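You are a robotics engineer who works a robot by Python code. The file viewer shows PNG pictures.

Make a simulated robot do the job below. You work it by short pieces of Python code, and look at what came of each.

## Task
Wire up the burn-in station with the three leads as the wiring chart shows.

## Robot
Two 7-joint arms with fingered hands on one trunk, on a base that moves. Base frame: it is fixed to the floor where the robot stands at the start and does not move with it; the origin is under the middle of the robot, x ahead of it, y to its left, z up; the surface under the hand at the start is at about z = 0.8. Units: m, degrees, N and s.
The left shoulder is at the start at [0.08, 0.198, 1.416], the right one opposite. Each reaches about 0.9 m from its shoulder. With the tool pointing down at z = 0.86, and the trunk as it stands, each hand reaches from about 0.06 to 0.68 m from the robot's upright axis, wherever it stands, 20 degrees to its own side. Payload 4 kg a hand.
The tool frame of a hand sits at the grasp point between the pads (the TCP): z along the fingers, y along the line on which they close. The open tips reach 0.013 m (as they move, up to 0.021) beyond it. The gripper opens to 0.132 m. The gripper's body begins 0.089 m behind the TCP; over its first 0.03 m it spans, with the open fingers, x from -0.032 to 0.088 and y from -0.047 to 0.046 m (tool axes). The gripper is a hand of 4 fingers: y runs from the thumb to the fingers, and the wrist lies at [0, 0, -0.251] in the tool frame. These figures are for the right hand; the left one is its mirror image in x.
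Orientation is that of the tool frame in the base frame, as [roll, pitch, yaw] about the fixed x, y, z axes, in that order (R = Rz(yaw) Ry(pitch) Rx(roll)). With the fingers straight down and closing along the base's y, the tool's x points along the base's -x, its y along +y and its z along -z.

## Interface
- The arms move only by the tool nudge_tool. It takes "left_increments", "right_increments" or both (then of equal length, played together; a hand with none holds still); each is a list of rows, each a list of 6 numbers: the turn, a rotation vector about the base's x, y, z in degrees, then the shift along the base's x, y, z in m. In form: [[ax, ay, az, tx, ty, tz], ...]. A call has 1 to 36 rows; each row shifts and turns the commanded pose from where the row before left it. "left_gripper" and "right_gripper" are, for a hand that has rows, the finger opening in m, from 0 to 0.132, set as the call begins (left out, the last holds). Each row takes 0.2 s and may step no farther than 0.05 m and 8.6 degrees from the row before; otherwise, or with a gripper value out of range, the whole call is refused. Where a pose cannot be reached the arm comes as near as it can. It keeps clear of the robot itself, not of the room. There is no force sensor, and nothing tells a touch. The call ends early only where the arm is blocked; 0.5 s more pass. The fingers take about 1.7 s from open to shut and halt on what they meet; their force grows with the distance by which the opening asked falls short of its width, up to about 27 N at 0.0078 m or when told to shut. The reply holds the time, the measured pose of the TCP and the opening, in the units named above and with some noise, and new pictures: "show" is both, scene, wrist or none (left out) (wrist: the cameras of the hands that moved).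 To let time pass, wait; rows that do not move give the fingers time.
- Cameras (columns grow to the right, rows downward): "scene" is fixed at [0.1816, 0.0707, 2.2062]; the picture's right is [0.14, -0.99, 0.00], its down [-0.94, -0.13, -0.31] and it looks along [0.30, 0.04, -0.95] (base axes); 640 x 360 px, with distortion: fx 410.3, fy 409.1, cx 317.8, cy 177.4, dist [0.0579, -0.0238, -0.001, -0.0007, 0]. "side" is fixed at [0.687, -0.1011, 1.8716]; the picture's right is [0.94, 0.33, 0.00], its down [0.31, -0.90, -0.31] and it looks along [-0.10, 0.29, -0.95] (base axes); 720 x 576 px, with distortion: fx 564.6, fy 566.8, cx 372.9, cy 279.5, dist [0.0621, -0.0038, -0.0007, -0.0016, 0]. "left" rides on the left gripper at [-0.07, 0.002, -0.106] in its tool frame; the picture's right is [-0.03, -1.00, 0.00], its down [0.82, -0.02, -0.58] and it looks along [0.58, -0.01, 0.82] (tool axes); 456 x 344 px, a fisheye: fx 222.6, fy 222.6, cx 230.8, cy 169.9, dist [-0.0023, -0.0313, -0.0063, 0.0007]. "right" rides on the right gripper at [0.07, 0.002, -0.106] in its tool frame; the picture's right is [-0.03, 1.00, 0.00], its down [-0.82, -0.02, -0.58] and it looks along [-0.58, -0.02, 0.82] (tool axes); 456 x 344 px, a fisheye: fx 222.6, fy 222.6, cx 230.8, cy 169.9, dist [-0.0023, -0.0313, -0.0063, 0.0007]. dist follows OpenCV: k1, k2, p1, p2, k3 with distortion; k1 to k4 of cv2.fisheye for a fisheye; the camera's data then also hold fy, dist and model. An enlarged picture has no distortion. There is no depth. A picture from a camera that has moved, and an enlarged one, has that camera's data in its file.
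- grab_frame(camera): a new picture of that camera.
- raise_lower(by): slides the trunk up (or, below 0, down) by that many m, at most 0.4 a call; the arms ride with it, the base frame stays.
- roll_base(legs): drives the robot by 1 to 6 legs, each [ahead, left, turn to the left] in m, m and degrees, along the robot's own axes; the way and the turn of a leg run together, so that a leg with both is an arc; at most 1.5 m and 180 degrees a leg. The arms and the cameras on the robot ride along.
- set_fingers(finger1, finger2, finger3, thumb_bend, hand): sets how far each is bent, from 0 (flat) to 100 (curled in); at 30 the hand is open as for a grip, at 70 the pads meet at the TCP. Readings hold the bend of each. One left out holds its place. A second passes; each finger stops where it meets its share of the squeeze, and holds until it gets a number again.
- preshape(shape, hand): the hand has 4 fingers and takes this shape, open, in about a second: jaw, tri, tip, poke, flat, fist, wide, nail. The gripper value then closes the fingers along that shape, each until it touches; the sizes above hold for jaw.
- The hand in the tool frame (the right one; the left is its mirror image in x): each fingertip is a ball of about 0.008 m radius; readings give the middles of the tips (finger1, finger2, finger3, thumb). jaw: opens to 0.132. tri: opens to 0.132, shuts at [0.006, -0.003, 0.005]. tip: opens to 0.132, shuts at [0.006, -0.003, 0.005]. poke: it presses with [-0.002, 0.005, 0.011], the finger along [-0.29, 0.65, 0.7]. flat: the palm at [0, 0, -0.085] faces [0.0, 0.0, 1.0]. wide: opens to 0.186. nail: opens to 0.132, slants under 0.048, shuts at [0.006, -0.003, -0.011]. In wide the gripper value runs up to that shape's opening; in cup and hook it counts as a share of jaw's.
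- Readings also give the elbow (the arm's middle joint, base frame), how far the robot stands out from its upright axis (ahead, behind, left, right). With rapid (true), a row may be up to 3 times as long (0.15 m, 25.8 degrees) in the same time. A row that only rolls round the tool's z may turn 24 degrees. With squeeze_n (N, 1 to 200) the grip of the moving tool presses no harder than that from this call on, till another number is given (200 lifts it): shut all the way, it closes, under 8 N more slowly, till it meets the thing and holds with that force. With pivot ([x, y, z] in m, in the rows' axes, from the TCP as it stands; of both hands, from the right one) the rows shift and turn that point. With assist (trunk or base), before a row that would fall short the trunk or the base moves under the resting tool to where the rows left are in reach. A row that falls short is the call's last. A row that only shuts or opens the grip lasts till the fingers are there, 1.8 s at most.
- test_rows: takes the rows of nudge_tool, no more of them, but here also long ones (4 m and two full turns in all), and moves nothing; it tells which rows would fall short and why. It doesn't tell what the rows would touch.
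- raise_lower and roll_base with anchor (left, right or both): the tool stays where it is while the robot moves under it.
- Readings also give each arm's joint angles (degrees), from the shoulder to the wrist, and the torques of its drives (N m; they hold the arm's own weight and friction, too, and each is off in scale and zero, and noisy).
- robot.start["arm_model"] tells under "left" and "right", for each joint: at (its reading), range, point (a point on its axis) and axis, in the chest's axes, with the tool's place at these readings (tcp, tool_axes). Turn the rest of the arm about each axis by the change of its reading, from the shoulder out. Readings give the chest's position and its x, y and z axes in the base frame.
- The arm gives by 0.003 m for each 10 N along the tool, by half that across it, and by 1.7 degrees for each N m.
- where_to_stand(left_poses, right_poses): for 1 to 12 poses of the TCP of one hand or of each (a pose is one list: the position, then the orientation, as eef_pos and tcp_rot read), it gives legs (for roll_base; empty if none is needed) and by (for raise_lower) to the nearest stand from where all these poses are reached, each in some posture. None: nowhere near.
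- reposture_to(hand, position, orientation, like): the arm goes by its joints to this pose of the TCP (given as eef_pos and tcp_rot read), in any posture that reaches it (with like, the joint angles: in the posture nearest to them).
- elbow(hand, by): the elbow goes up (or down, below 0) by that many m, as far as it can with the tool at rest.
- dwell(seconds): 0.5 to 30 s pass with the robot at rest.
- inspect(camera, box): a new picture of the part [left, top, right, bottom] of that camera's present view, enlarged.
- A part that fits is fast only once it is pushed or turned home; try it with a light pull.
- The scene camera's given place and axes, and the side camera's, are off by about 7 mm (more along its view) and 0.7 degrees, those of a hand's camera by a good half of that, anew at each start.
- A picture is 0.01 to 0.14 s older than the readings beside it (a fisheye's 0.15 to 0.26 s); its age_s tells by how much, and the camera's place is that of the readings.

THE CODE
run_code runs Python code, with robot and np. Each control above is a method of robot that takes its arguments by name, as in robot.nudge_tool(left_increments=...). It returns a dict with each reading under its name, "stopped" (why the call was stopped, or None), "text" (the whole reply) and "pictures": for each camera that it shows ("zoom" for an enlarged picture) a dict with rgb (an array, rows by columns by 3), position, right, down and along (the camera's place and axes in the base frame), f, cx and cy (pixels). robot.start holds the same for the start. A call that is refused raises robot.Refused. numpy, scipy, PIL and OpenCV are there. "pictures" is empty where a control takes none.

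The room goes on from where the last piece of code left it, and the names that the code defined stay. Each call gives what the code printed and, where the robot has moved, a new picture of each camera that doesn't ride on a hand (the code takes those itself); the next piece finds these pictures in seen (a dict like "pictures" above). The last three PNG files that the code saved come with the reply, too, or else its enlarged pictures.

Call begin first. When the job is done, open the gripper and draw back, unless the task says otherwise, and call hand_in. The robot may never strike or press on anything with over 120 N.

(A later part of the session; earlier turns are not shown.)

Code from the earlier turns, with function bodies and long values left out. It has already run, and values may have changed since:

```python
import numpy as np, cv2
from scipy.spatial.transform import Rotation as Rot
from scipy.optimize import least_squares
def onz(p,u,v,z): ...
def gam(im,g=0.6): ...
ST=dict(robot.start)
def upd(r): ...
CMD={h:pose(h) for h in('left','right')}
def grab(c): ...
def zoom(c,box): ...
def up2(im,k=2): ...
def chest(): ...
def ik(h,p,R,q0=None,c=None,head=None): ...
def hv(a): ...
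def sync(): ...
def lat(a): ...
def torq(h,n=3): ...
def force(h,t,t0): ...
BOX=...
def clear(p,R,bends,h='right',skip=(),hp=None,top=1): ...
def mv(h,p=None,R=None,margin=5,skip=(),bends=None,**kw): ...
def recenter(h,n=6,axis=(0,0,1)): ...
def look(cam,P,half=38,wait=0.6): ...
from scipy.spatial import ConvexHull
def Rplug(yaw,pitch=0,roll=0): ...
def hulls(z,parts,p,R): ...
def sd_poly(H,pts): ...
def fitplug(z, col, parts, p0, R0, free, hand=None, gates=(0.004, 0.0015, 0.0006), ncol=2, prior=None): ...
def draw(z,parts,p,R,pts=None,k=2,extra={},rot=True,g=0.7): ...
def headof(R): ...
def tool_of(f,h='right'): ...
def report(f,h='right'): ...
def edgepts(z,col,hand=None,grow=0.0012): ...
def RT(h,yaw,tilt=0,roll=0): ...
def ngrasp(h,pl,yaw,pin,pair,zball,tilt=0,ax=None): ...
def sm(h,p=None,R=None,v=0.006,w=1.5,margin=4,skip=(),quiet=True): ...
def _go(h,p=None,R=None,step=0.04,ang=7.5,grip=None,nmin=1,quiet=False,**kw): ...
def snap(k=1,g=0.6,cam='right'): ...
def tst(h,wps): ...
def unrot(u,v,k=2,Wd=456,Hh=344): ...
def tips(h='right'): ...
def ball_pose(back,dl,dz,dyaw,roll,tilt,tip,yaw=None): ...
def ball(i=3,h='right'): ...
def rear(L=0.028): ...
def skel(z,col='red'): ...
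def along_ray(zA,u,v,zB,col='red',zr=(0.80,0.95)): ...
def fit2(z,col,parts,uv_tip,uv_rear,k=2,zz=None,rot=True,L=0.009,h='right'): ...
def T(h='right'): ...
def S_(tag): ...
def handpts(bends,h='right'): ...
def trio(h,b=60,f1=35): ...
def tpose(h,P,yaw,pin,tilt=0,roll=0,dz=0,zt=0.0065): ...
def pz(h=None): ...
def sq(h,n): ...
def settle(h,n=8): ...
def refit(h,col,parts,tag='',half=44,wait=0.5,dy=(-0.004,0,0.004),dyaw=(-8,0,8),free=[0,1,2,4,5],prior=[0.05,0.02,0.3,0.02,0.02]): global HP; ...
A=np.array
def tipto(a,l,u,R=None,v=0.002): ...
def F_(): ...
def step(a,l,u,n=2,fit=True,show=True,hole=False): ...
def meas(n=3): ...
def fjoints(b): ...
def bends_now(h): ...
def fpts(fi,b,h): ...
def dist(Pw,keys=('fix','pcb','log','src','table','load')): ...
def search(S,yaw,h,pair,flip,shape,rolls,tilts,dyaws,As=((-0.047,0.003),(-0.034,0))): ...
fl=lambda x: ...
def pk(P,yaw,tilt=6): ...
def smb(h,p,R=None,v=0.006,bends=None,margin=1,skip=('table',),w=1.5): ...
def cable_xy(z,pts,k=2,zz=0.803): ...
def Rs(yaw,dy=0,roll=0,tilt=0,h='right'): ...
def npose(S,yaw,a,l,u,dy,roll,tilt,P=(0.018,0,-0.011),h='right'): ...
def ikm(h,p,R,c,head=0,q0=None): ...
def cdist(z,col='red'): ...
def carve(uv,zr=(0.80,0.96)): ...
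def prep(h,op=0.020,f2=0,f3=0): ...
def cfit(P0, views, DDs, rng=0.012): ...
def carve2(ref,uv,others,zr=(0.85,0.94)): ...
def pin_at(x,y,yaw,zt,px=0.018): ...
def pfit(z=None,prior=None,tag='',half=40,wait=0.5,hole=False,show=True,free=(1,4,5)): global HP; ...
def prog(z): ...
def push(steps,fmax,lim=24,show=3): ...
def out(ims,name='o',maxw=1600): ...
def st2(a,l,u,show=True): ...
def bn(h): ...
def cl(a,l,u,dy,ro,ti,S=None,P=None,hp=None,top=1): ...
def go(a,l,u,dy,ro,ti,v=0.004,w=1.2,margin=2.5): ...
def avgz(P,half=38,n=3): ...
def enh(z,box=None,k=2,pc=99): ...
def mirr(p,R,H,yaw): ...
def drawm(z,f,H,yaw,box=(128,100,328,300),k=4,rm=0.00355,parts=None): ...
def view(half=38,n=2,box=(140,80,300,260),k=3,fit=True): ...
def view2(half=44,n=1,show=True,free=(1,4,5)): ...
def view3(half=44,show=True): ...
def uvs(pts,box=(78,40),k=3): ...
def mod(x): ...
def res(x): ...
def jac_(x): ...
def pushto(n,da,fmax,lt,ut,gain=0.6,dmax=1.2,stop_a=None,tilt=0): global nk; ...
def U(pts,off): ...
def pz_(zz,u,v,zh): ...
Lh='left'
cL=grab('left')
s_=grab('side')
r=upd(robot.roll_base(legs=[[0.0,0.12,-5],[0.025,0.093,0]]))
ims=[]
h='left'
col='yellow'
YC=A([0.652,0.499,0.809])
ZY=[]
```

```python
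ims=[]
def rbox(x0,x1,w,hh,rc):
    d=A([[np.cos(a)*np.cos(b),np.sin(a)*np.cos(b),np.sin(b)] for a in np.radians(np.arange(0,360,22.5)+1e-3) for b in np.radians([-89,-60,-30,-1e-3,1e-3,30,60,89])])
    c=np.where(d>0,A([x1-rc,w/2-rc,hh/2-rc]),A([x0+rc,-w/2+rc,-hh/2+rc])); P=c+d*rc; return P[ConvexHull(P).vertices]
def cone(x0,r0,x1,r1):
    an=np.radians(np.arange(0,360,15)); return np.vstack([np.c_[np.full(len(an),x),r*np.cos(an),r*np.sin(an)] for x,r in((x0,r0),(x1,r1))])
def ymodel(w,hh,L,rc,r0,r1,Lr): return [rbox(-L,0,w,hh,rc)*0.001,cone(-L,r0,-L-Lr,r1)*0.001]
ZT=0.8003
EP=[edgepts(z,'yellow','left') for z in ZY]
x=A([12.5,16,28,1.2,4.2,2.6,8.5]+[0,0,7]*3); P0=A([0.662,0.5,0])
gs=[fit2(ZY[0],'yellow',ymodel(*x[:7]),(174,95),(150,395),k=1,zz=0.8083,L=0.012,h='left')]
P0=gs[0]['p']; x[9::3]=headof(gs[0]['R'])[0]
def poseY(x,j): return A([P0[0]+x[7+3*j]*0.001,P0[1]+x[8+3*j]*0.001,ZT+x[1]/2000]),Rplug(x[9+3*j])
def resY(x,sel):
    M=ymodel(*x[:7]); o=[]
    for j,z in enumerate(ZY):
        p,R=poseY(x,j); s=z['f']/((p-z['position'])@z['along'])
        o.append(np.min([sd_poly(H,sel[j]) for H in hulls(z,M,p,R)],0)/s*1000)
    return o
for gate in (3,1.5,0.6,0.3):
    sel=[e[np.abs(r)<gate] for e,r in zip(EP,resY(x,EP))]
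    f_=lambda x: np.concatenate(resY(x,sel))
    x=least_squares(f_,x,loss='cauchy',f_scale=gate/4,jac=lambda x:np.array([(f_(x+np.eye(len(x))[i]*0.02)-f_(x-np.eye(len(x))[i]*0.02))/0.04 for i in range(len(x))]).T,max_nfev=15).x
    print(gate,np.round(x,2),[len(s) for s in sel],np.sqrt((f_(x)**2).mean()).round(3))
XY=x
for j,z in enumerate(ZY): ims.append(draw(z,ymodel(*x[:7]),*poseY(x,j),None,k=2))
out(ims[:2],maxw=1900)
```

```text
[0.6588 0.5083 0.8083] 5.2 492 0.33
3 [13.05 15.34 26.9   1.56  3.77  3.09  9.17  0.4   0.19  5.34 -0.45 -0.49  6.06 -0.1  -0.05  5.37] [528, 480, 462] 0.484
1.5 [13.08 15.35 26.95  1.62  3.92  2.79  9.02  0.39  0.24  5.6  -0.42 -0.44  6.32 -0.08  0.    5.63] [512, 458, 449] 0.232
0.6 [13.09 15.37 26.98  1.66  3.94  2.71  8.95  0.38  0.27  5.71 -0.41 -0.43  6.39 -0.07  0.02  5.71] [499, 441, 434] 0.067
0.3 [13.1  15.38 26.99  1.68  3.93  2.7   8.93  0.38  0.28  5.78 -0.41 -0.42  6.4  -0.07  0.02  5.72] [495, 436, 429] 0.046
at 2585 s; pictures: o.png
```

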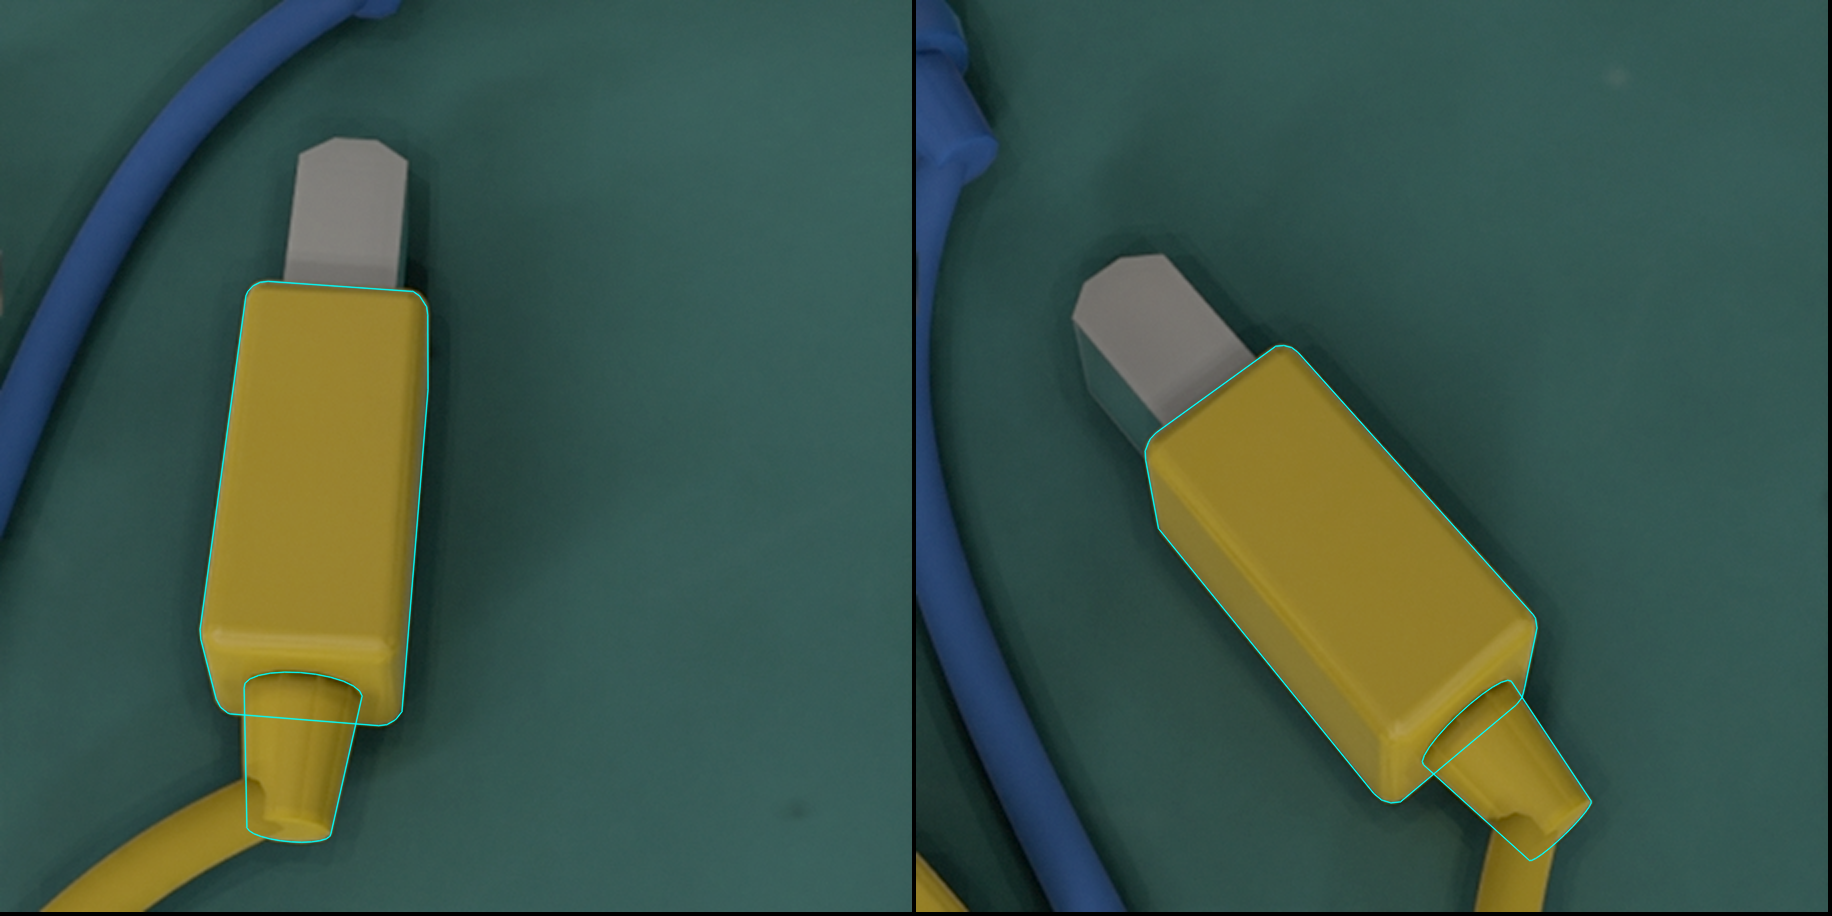

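```python
def inplug(j,uv,zz):
    p,R=poseY(XY,j); P=onz(ZY[j],*unrot(*uv,2,456,456),p[2]+zz*0.001); return np.round((P-p)@R*1000,2)
for zz in (5,5.85,6.5):
    print(zz,[inplug(0,q,zz)[:2].tolist() for q in [(299,155),(408,161),(335,138),(377,140)]],'\n    ',[inplug(1,q,zz)[:2].tolist() for q in [(157,318),(248,254),(168,283),(204,257)]])
for zz in (-4,-5,-6): print(zz,inplug(1,(173,385),zz))
ims=[up2(gam(ZY[2]['rgb'],0.55)[::-1,::-1][40:240,150:350],4),up2(gam(ZY[1]['rgb'],0.55)[::-1,::-1][90:290,40:240],4)]; out(ims,maxw=1900)
```

```text
5 [[11.47, 3.94], [11.49, -4.2], [13.14, 1.4], [13.17, -1.75]] 
     [[11.3, 3.71], [11.31, -4.37], [13.08, 1.46], [13.15, -1.78]]
5.85 [[10.95, 3.85], [10.97, -4.25], [12.61, 1.32], [12.64, -1.81]] 
     [[10.89, 3.9], [10.9, -4.14], [12.66, 1.67], [12.72, -1.56]]
6.5 [[10.55, 3.77], [10.58, -4.28], [12.2, 1.26], [12.24, -1.86]] 
     [[10.57, 4.04], [10.58, -3.95], [12.33, 1.82], [12.39, -1.39]]
-4 [10.42  4.03 -4.  ]
-5 [10.88  3.83 -5.  ]
-6 [11.33  3.62 -6.  ]
at 2585 s; pictures: o.png
```

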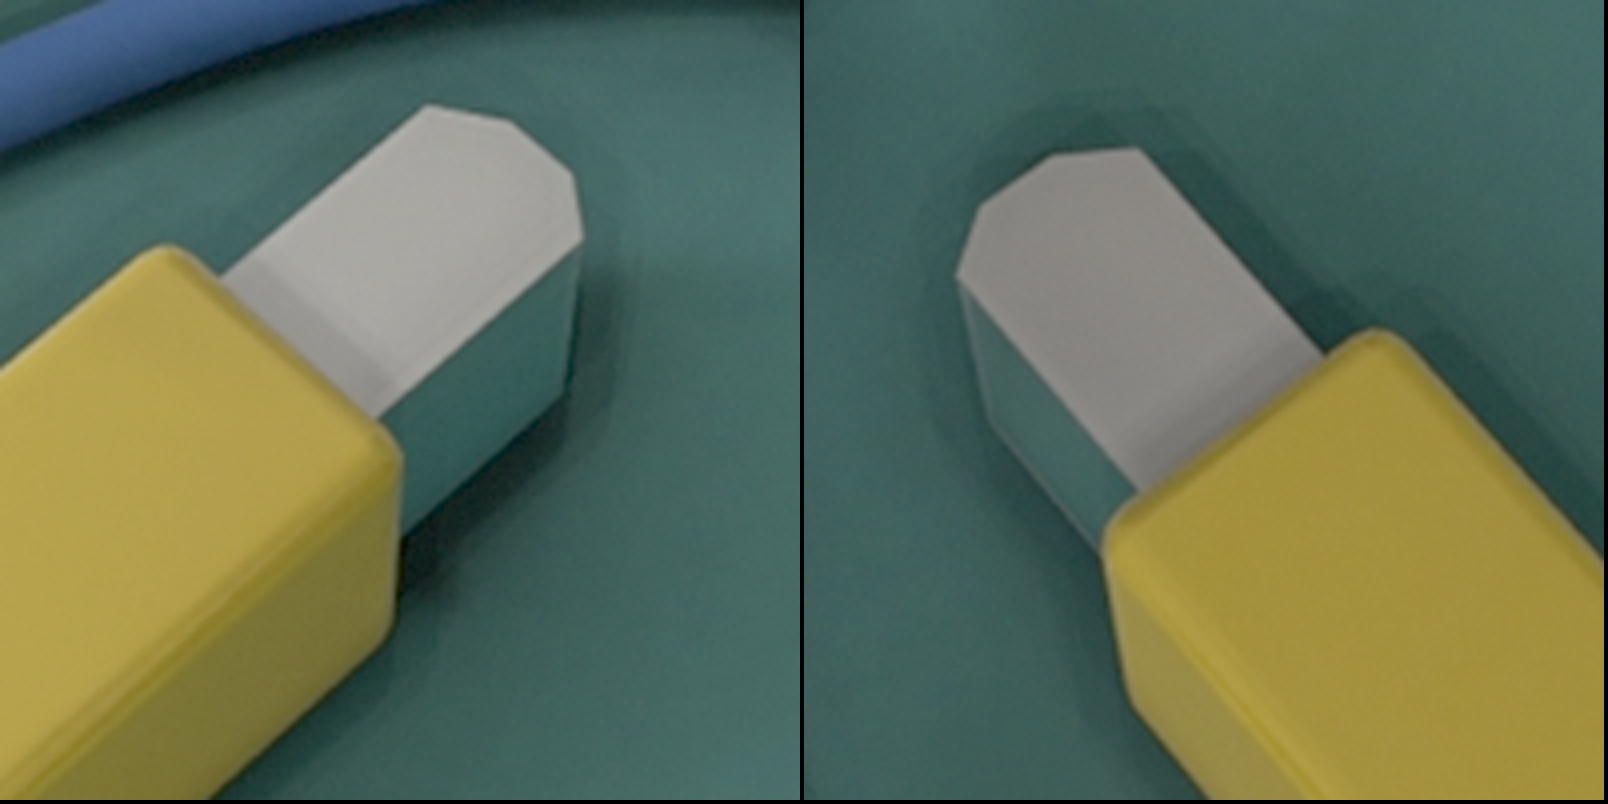

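```python
ims=[]
def ytip(w,hh): return A([[x,sy*a/2,sz*b/2] for x,a,b in((0,w,hh),(11,w,hh),(14,w-4.8,hh-4.8)) for sy in(-1,1) for sz in(-1,1)])*0.001
PYs=ymodel(13.05,15.4,27,1.65,3.93,2.7,8.95)+[ytip(8.05,11.8)]
PYf=ymodel(15.4,13.05,27,1.65,3.93,2.7,8.95)+[ytip(11.8,8.05)]
p_,R_=poseY(XY,0); gR=dict(p=p_,R=R_)
def addplug(nm,g,hh=0.0154,w=0.013): BOX[nm]=(g['p']-g['R'][:,0]*0.0065,g['R'].copy(),A([0.0205,w/2,hh/2]))
mv(h,p_-hv(6)*0.01-lat(6)*0.02+[0,0,0.05],RT(h,6),quiet=True); recenter(h,2)
z=look(h,p_-lat(6)*0.04-hv(6)*0.012,44,0.5)
gL=fitplug(z,'yellow',PYs,A([0.655,0.548,0.808]),Rplug(13),[0,1,5],hand=h,gates=(0.006,0.003,0.001,0.0005)); print(gL['p'],headof(gL['R']),gL['n'],gL['rms'])
ims.append(draw(z,PYs,gL['p'],gL['R'],None,k=1)); addplug('YL',gL)
upd(robot.preshape(shape='jaw',hand=h)); upd(robot.nudge_tool(left_increments=[[0]*6],left_gripper=0.019)); print(settle(h),bends_now(h))
for ti in (0,-15):
  for pin in (14,18):
    p,R=ngrasp(h,gR['p'].copy(),5.8,pin*0.001,'far',ZT+0.009,ti); print(ti,pin,clear(p,R,bends_now(h),h,top=2),tst(h,[(p,R)]))
for q in [(0.47,0.50,1.10),(0.42,0.55,1.08),(0.40,0.65,1.03),(0.58,0.62,0.81)]: print(q,ik(h,A(q),RT(h,10,-15)),ik(h,A(q),RT(h,10,0)))
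ims.append(snap(1,cam='left')); out(ims)
```

```text
recenter [ 0.5 -0.5 -0.6] [-0.29 -0.08 -0.  ] sd [0.1 0.  0.7]
[0.6542 0.5484 0.808 ] (np.float64(12.028957028455439), np.float64(0.0)) 440 0.0674358603499903
[[-17.8, 16.7, 5.2], [17.7, 16.8, 4.5], [17.7, -17.6, 5.0], [-18.4, -18.0, 5.2]] [63.99152542372881, 63.93220338983051, 63.45762711864406, 63.220338983050844]
0 14 [(-1.9, 'YL', 'f3.2'), (0.8, 'table', 'f1.2')] every row is in reach
0 18 [(-2.2, 'YL', 'f3.2'), (0.8, 'table', 'f1.2')] every row is in reach
-15 14 [(-1.9, 'YL', 'f3.2'), (0.8, 'table', 'f2.2')] every row is in reach
-15 18 [(-2.2, 'YL', 'f3.2'), (0.8, 'table', 'f2.2')] every row is in reach
(0.47, 0.5, 1.1) (array([  23.,  -46.,   92.,   65.,   69., -161.,  -28.]), np.float64(53.0), np.float64(8.4)) (array([  25.,  -54.,   92.,   82.,   72., -161.,  -29.]), np.float64(11.6), np.float64(2.2))
(0.42, 0.55, 1.08) (array([  35.,  -53.,   92.,   71.,   66., -161.,  -41.]), np.float64(38.1), np.float64(6.5)) (array([  39.,  -59.,   92.,   84.,   72., -161.,  -43.]), np.float64(0.8), np.float64(0.1))
(0.4, 0.65, 1.03) (array([  50.,  -34.,   92.,   47.,   60., -159.,  -59.]), np.float64(0.0), np.float64(0.0)) (array([  56.,  -44.,   85.,   70.,   57., -144.,  -74.]), np.float64(0.0), np.float64(0.0))
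(0.58, 0.62, 0.81) (array([  32.,   28.,   18.,   23.,   27., -101.,  -75.]), np.float64(0.0), np.float64(0.0)) (array([ 35.,   4.,  35.,  40.,  29., -95., -81.]), np.float64(0.0), np.float64(0.0))
at 2594 s; pictures: scene, side, o.png
```

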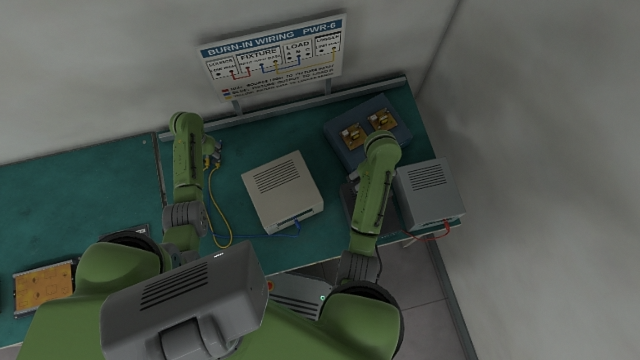

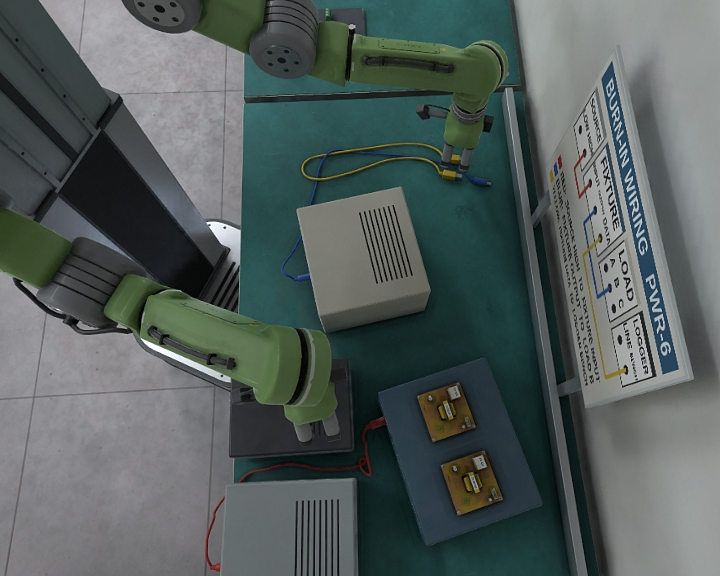

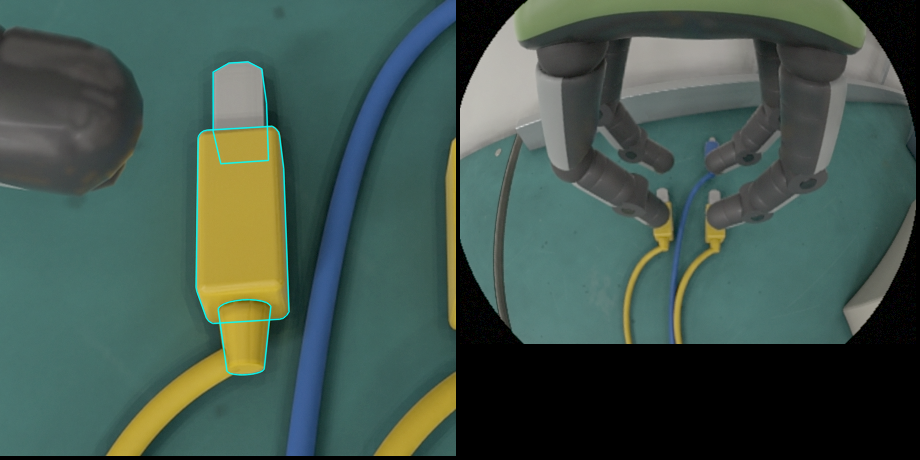

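```python
ims=[]
PF=lambda h,zt: A([-0.018*(1 if h=='right' else -1),0,zt])
PNr=lambda h,zt: A([0.018*(1 if h=='right' else -1),0,zt])
def gpose(g,pin,zb,dl,dy,roll,tilt,P,h):
    yw=headof(g['R'])[0]; S=g['p'].copy(); S[2]=zb; return npose(S,yw,-pin,dl,0,dy,roll,tilt,P,h)
p,R=gpose(gR,15,ZT+0.0115,1.0,0,7,-12,PF(h,0.005),h); print(clear(p,R,bends_now(h),h,top=2))
mv(h,p+[0,0,0.02],R,quiet=True); recenter(h,4)
z=look(h,gR['p']-hv(6)*0.012,44,0.5); gR=fitplug(z,'yellow',PYs,gR['p'],gR['R'],[0,1,5],hand=h); print(gR['p'],gR['n'],gR['rms'])
p,R=gpose(gR,15,ZT+0.0115,1.0,0,7,-12,PF(h,0.005),h)
t0=torq(h,1)
mv(h,p+[0,0,0.006],R,margin=0,step=0.008,quiet=True); mv(h,p,R,margin=-1,step=0.003,quiet=True); print(np.round(force(h,torq(h,1),t0),1))
z=look(h,gR['p']-hv(6)*0.012,60,0); f=fitplug(z,'yellow',PYs,gR['p'],gR['R'],[0,1,2,5],hand=h); report(f,h); HP=tool_of(f,h)
ims.append(draw(z,PYs,f['p'],f['R'],None,k=1)); ims.append(snap(1,cam=h)); out(ims)
```

```text
[(1.3, 'table', 'f2.2'), (3.5, 'YL', 'f3.2')]
recenter [ 0.1 -0.2  0.8] [ 0.01 -0.11 -0.01] sd [0.4 0.6 0.7]
[0.6579 0.5077 0.808 ] 467 0.06554029426458614
[-0.8  0.8 -2.7]
  in tool: front mm [34.42 -1.01  5.53] axis [ 0.978 -0.002 -0.208] pitch(up+) 12.0 n 353 rms 0.07
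at 2601 s; pictures: scene, side, o.png
```

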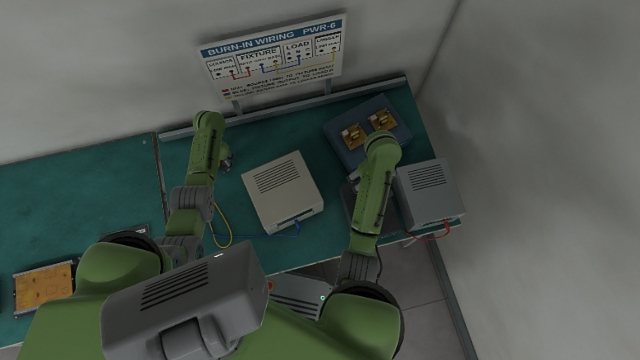

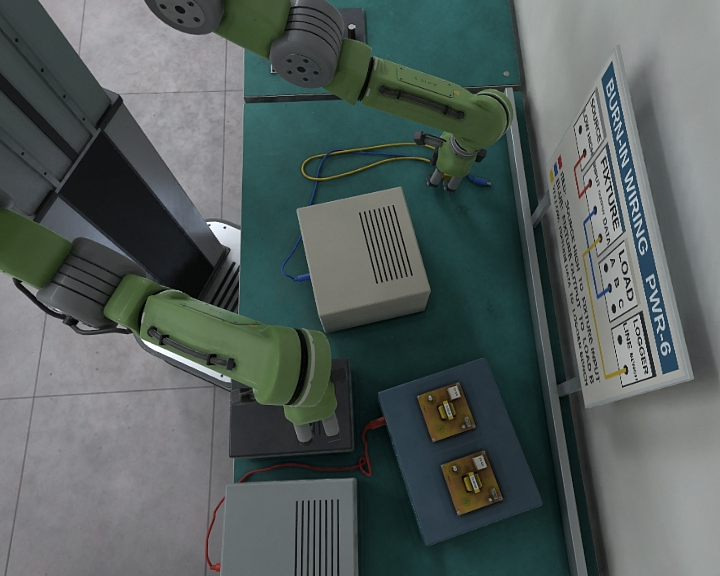

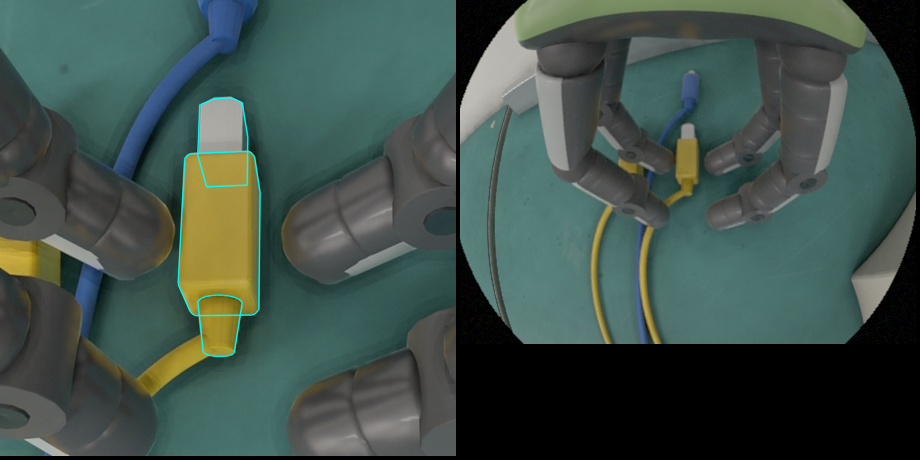

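```python
ims=[]
upd(robot.nudge_tool(left_increments=[[0]*6],left_gripper=0.0155,squeeze_n=6)); print(settle(h))
p,R=gpose(gR,15,ZT+0.0105,0.5,0,3,-12,PF(h,0.005),h); print(clear(p,R,bends_now(h),h,top=2)); _go(h,p,R,nmin=3,quiet=True); print(np.round(force(h,torq(h,1),t0),1))
upd(robot.nudge_tool(left_increments=[[0]*6],left_gripper=0.0,squeeze_n=7)); print(settle(h))
sm(h,CMD[h][0]+[0,0,0.015],v=0.003,margin=-5); print(settle(h))
z,f=refit(h,col,PYs,'lifted',dy=(0,),dyaw=(0,),half=56)
ims.append(snap(1,cam=h)); out(ims)
```

```text
[[-17.5, 15.7, 4.9], [18.4, 15.2, 5.5], [17.7, -16.1, 5.3], [-17.5, -15.9, 5.9]]
[(1.5, 'table', 'f2.2'), (2.0, 'YL', 'f3.2')]
[ 0.7 -1.  -2.8]
[[-17.9, 7.9, 6.2], [18.5, 12.2, 5.2], [18.3, -12.4, 5.9], [-17.8, -4.1, 4.9]]
[[-17.9, 7.9, 6.2], [18.5, 12.2, 5.2], [18.3, -12.4, 5.9], [-17.8, -4.1, 4.9]]
lifted  in tool: front mm [36.05 -0.84  4.69] axis [ 0.993 -0.045 -0.105] pitch(up+) 6.0 n 195 rms 0.13
     pz (np.float64(6.59), np.float64(18.2)) tips [[18.5, 12.2, 5.2], [18.3, -12.4, 5.9]]
at 2612 s; pictures: scene, side, o.png
```

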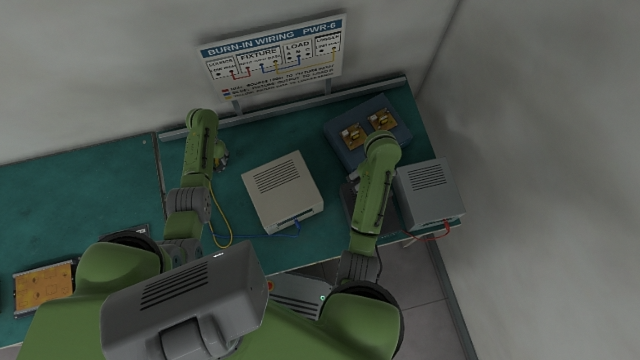

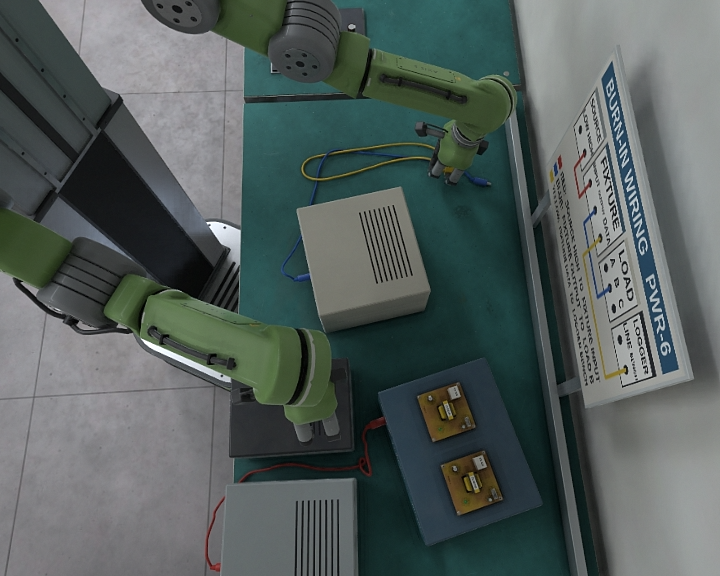

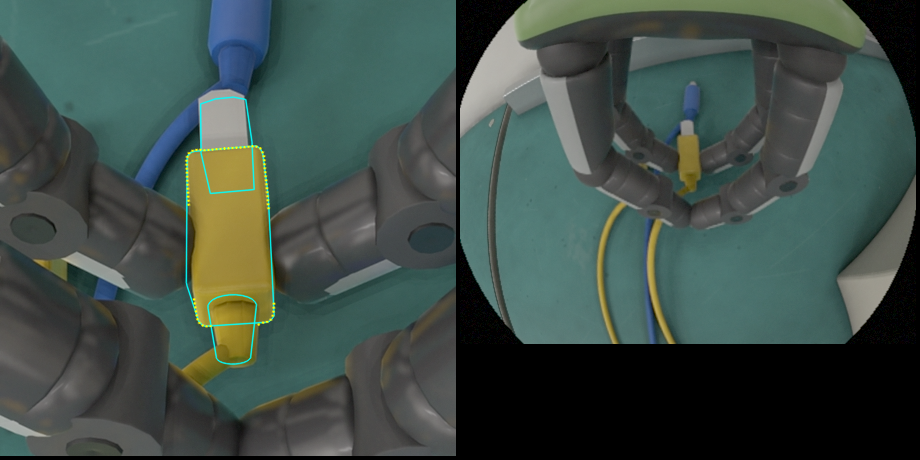

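```python
ims=[]
del BOX['YL']; addplug('YL',gL)
def sidev(box=(255,85,525,260),g=0.7): 
    z=zoom('side',box); return gam(z['rgb'],g)
sm(h,A([0.58,0.50,0.92]),RT(h,8,-6),v=0.012); 
sm(h,A([0.47,0.53,1.05]),RT(h,10,0),v=0.015); print(T(h)[1:3])
upd(robot.dwell(seconds=0.6)); ims.append(snap(2,cam=h)); ims.append(sidev()); out(ims,maxw=1900)
```

```text
Traceback (most recent call last):
  File "code333", line 6, in <module>
    sm(h,A([0.47,0.53,1.05]),RT(h,10,0),v=0.015); print(T(h)[1:3])
    ~~^^^^^^^^^^^^^^^^^^^^^^^^^^^^^^^^^^^^^^^^^^
  File "code79", line 14, in sm
    CMD[h]=(pm,Rm); raise Halt('move fell short %s %s %s'%(r['stopped'],extra,np.round((pm-pt)*1000,1)))
                    ^^^^^^^^^^^^^^^^^^^^^^^^^^^^^^^^^^^^^^^^^^^^^^^^^^^^^^^^^^^^^^^^^^^^^^^^^^^^^^^^^^^^
Halt: move fell short stopped in row 15 (left hand): the arm was blocked; the commanded pose is now the measured one ['stopped in row 15 (left hand): the arm was blocked; the commanded pose is now the measured one'] [ 25.1  -9.9 -30.6]
at 2619 s; pictures: scene, side
```

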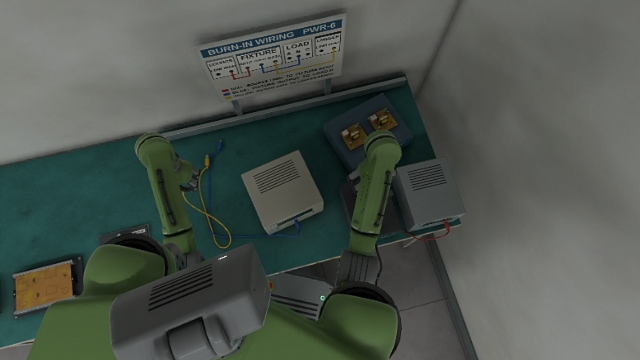

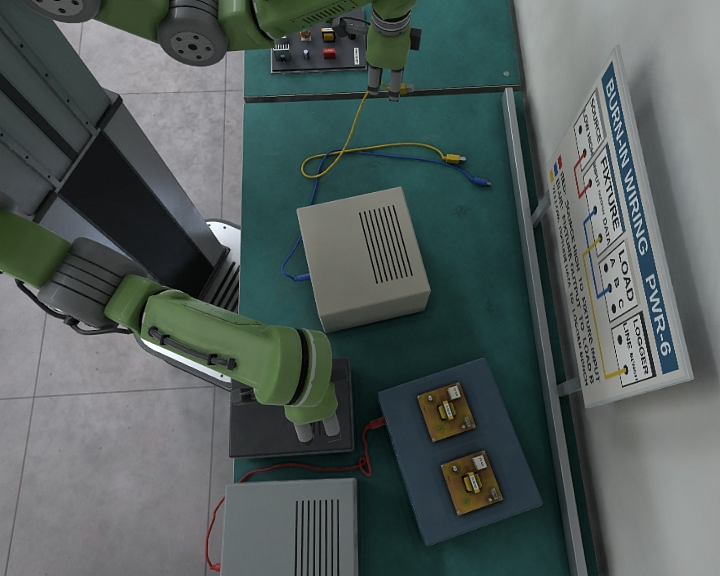

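```python
ims=[]
sync(); print(ST['left_eef_pos'],ST['left_joint angles'],ST['left_elbow'],chest()[0],T(h)[1:3])
ims.append(snap(2,cam=h)); ims.append(sidev()); out(ims,maxw=1900)
print(tst(h,[(A([0.48,0.62,1.03]),RT(h,10,0)),(A([0.42,0.68,1.03]),RT(h,10,0))]))
```

```text
[0.4946, 0.52, 1.0192] [26.8, -41.9, 84.8, 70.4, 63.5, -152.6, -38.4] [0.228, 0.4114, 1.1812] [0.1048 0.2139 1.4062] [[18.5, 12.2, 5.2], [18.3, -12.4, 5.9]]
every row is in reach
at 2620 s; pictures: scene, side, o.png
```

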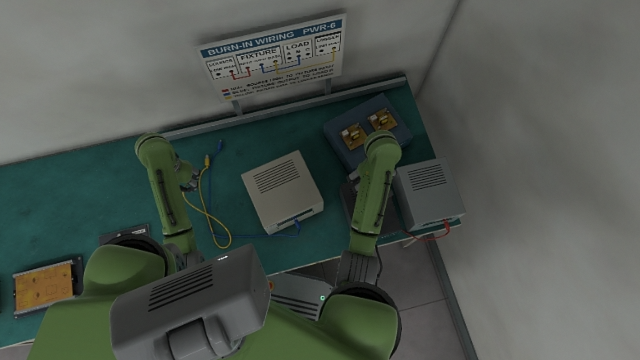

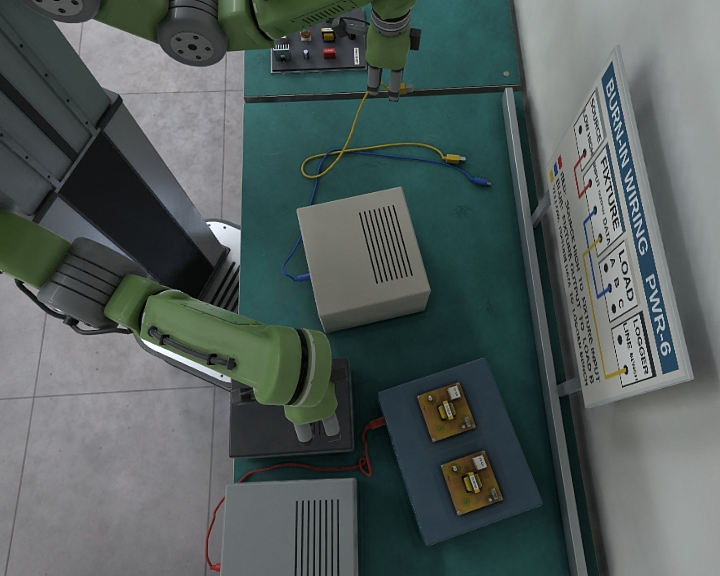

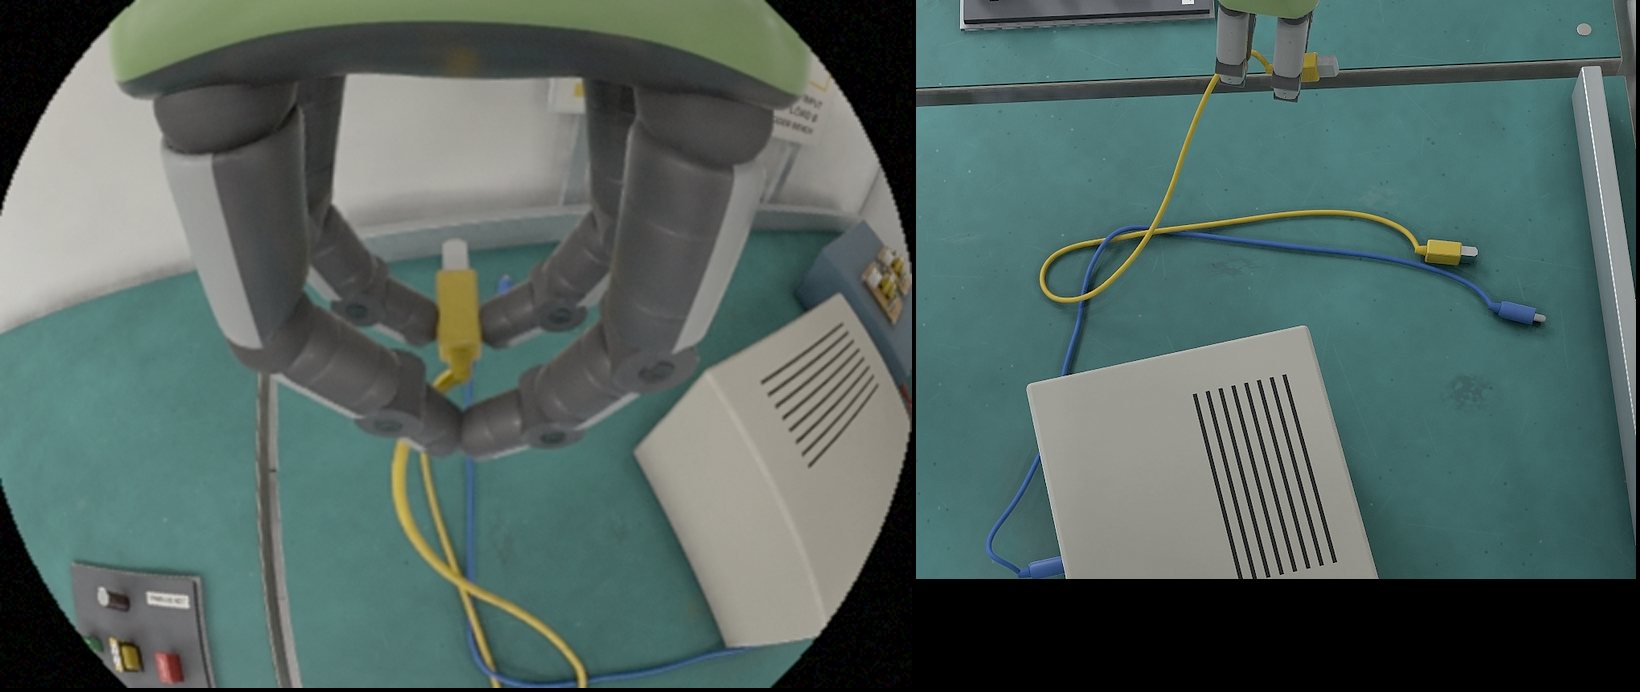

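```python
ims=[]
sm(h,A([0.515,0.53,1.02]),v=0.01)
r=upd(robot.roll_base(legs=[[-0.2,0,0]])); print(r['stopped'],ST['robot x, y, heading'],ST['left_eef_pos'],T(h)[1:3]); ims.append(sidev((205,60,475,235)))
r=upd(robot.roll_base(legs=[[-0.13,0,0]])); print(r['stopped'],ST['robot x, y, heading'],ST['left_eef_pos'],T(h)[1:3]); ims.append(sidev((205,60,475,235)))
sync(); out(ims,maxw=1900)
```

```text
None [-0.0933, 0.2347, -5.2] [0.3197, 0.5468, 1.0216] [[18.5, 12.2, 5.2], [18.3, -12.4, 5.9]]
None [-0.2263, 0.2431, -5.6] [0.1887, 0.5595, 1.0231] [[18.5, 12.2, 5.2], [18.3, -12.4, 5.9]]
at 2628 s; pictures: scene, side, o.png
```

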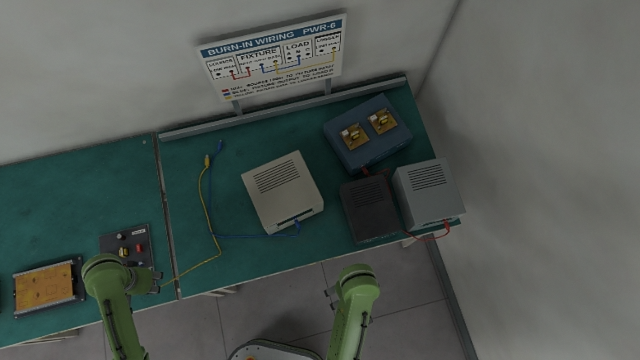

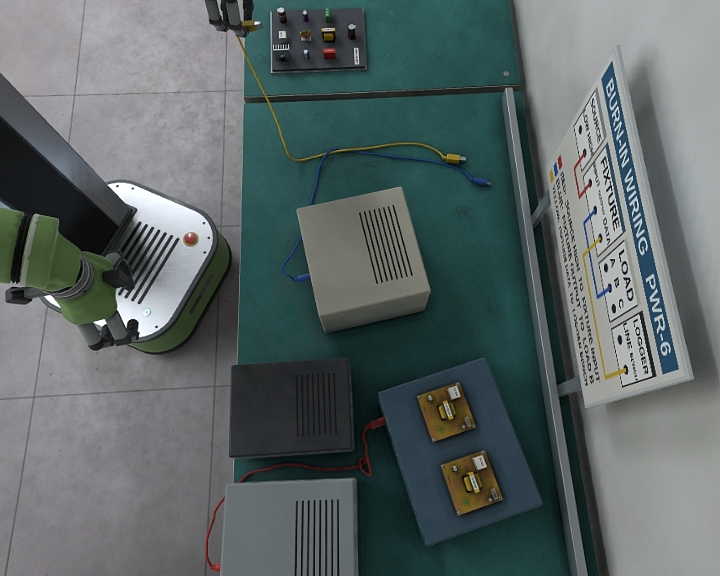

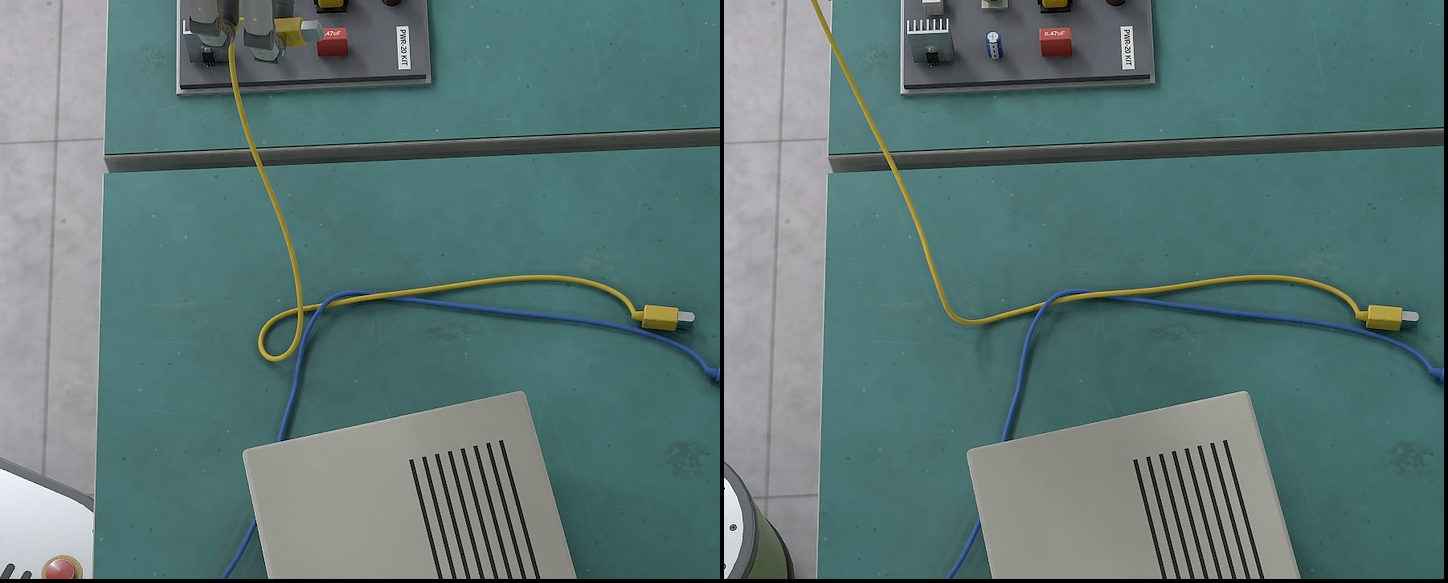

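```python
ims=[]
sm(h,CMD[h][0]+A([0.0,0.075,-0.03]),v=0.012)
r=upd(robot.roll_base(legs=[[0.17,0,0]])); print(r['stopped'],ST['robot x, y, heading'],ST['left_eef_pos'],T(h)[1:3]); sync()
sm(h,CMD[h][0]+A([0.0,0.02,-0.05]),v=0.012)
r=upd(robot.roll_base(legs=[[0.16,0,0]])); print(r['stopped'],ST['robot x, y, heading'],ST['left_eef_pos'],T(h)[1:3]); sync()
sm(h,A([0.58,0.615,0.86]),RT(h,18,-12),v=0.012)
ims.append(sidev((255,60,525,235)))
z=look(h,CMD[h][0]+hv(18)*0.018,56,0.5); ims.append(gam(z['rgb'],0.7)[::-1,::-1])
out(ims,maxw=1900)
```

```text
None [-0.0484, 0.2273, -5.3] [0.3629, 0.619, 0.993] [[18.5, 12.2, 5.2], [18.3, -12.4, 5.9]]
None [0.1038, 0.2141, -5.1] [0.5197, 0.6264, 0.9435] [[18.5, 12.2, 5.2], [18.3, -12.4, 5.9]]
at 2651 s; pictures: scene, side, o.png
```

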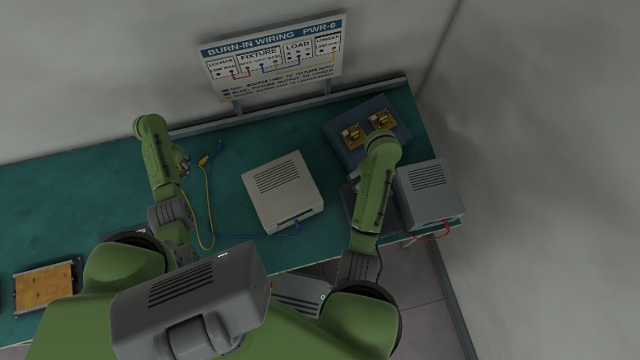

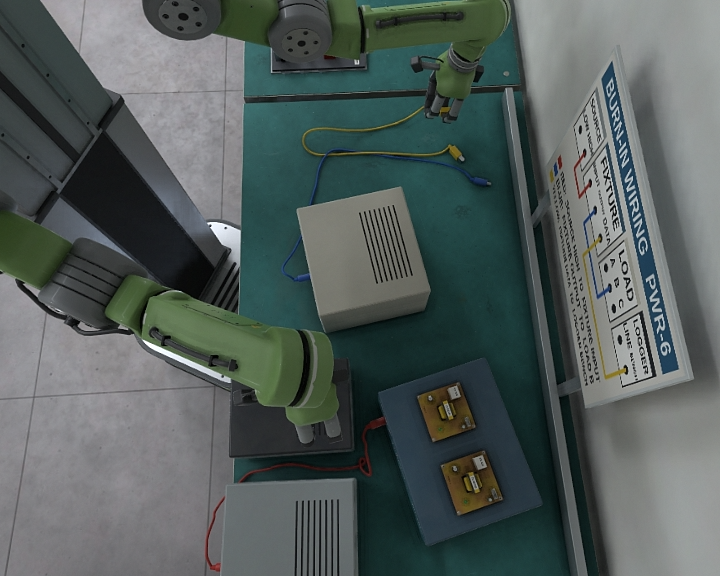

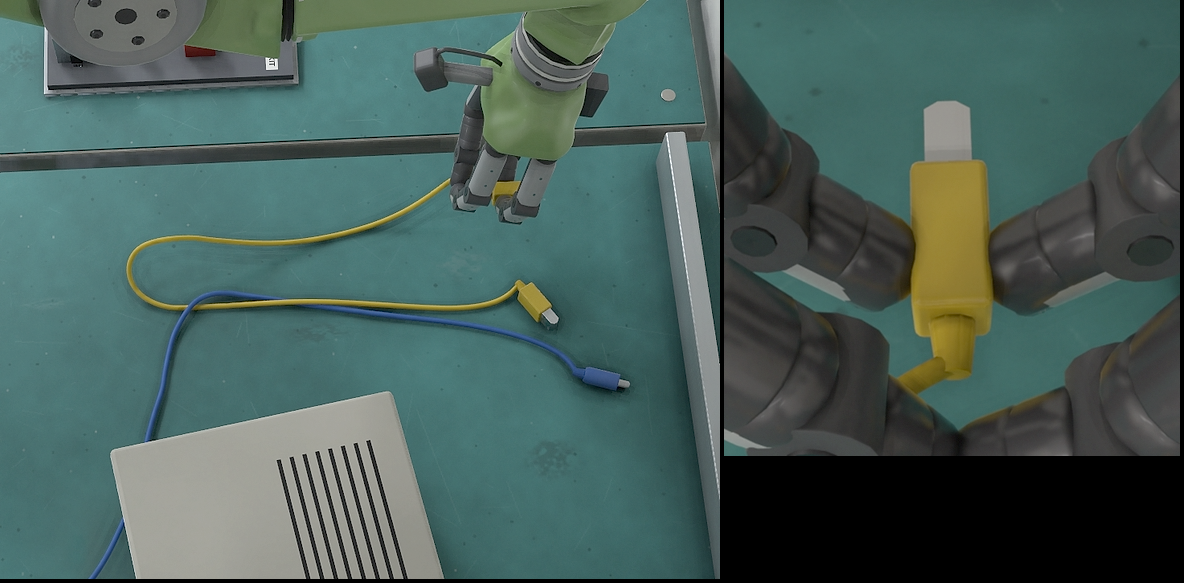

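```python
ims=[]
HP=(A([0.035,-0.001,0.001]),HP[1]@Rot.from_euler('y',-10,degrees=True).as_matrix())
z,f=refit(h,col,PYs,'air',dy=(0,),dyaw=(0,),half=56,free=[0,1,2,3,4,5],prior=[0.05,0.02,0.1,0.02,0.01,0.02]); print(headof(f['R']))
S=A([0.60,0.615,ZT+0.0095]); p,R=npose(S,18,0,0,0,0,0,-12,PF(h,0.005),h)
sm(h,p+[0,0,0.012],R,v=0.008); recenter(h,2); t0=torq(h,1)
for dz in (5,2,0):
    _go(h,p+[0,0,dz*0.001],R,nmin=2,quiet=True); F=force(h,torq(h,1),t0); print(dz,np.round(F,1))
    if F[2]<-2.5: break
upd(robot.nudge_tool(left_increments=[[0]*6],left_gripper=0.02)); print(settle(h))
z=look(h,S,56,0.5); g=fitplug(z,col,PYs,A([*(S+hv(18)*0.017)[:2],ZT+0.0077]),Rplug(18),[0,1,5],hand=h); print(g['p'],headof(g['R']),g['n'],g['rms'])
ims.append(draw(z,PYs,g['p'],g['R'],None,k=1)); out(ims)
```

```text
air  in tool: front mm [35.6  -0.91  2.76] axis [ 0.963 -0.054 -0.262] pitch(up+) 15.2 n 196 rms 0.06
     pz (np.float64(7.55), np.float64(18.3)) tips [[18.5, 12.2, 5.2], [18.3, -12.4, 5.9]]
(np.float64(21.12374398099779), np.float64(3.2269230624324488))
recenter [-1.7  0.1  1.5] [ 0.19 -0.26 -0.22] sd [0.5 0.5 1.1]
5 [-0.5 -0.   0.3]
2 [-0.5 -0.1  0.1]
0 [-0.9 -0.2  0.5]
[[-18.4, 17.9, 5.0], [17.7, 17.6, 5.3], [17.8, -18.4, 5.6], [-17.6, -18.1, 5.1]]
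[0.6153 0.62   0.808 ] (np.float64(7.762674442682006), np.float64(0.0)) 225 0.28537367487508425
at 2665 s; pictures: scene, side, o.png
```

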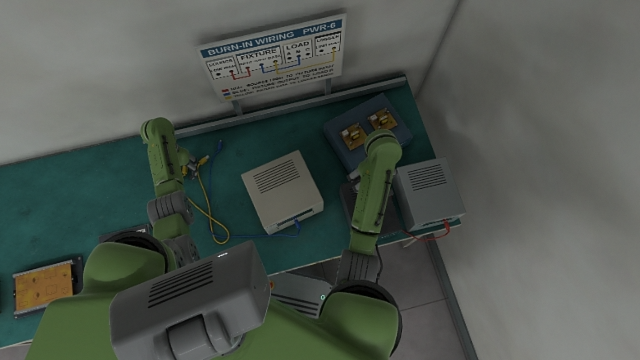

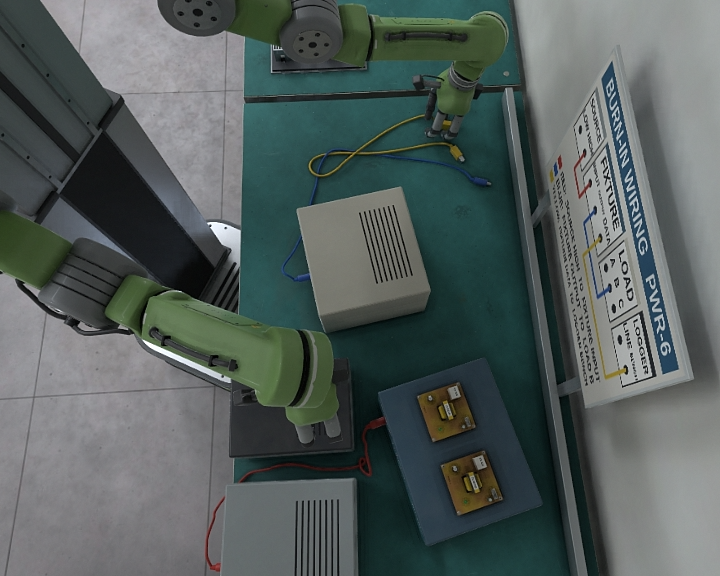

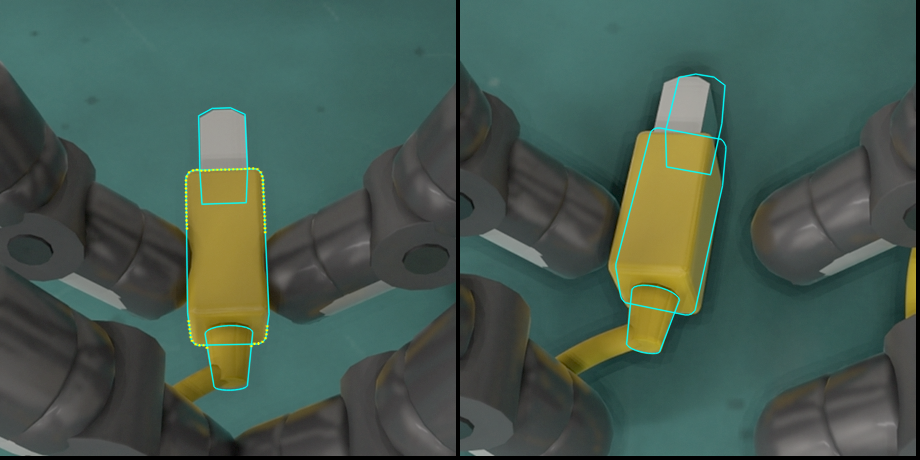

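```python
ims=[]
upd(robot.nudge_tool(left_increments=[[0]*6],left_gripper=0.05)); print(settle(h))
z=look(h,S,56,0.5); ims.append(gam(z['rgb'],0.7)[::-1,::-1])
ims.append(sidev((285,95,505,215)));ims.append(sidev((295,130,385,200))); out(ims,maxw=1900)
```

```text
[[-17.9, 33.2, 5.5], [17.5, 32.0, 5.4], [18.5, -32.6, 5.3], [-17.9, -33.1, 4.3]]
at 2668 s; pictures: scene, side, o.png
```

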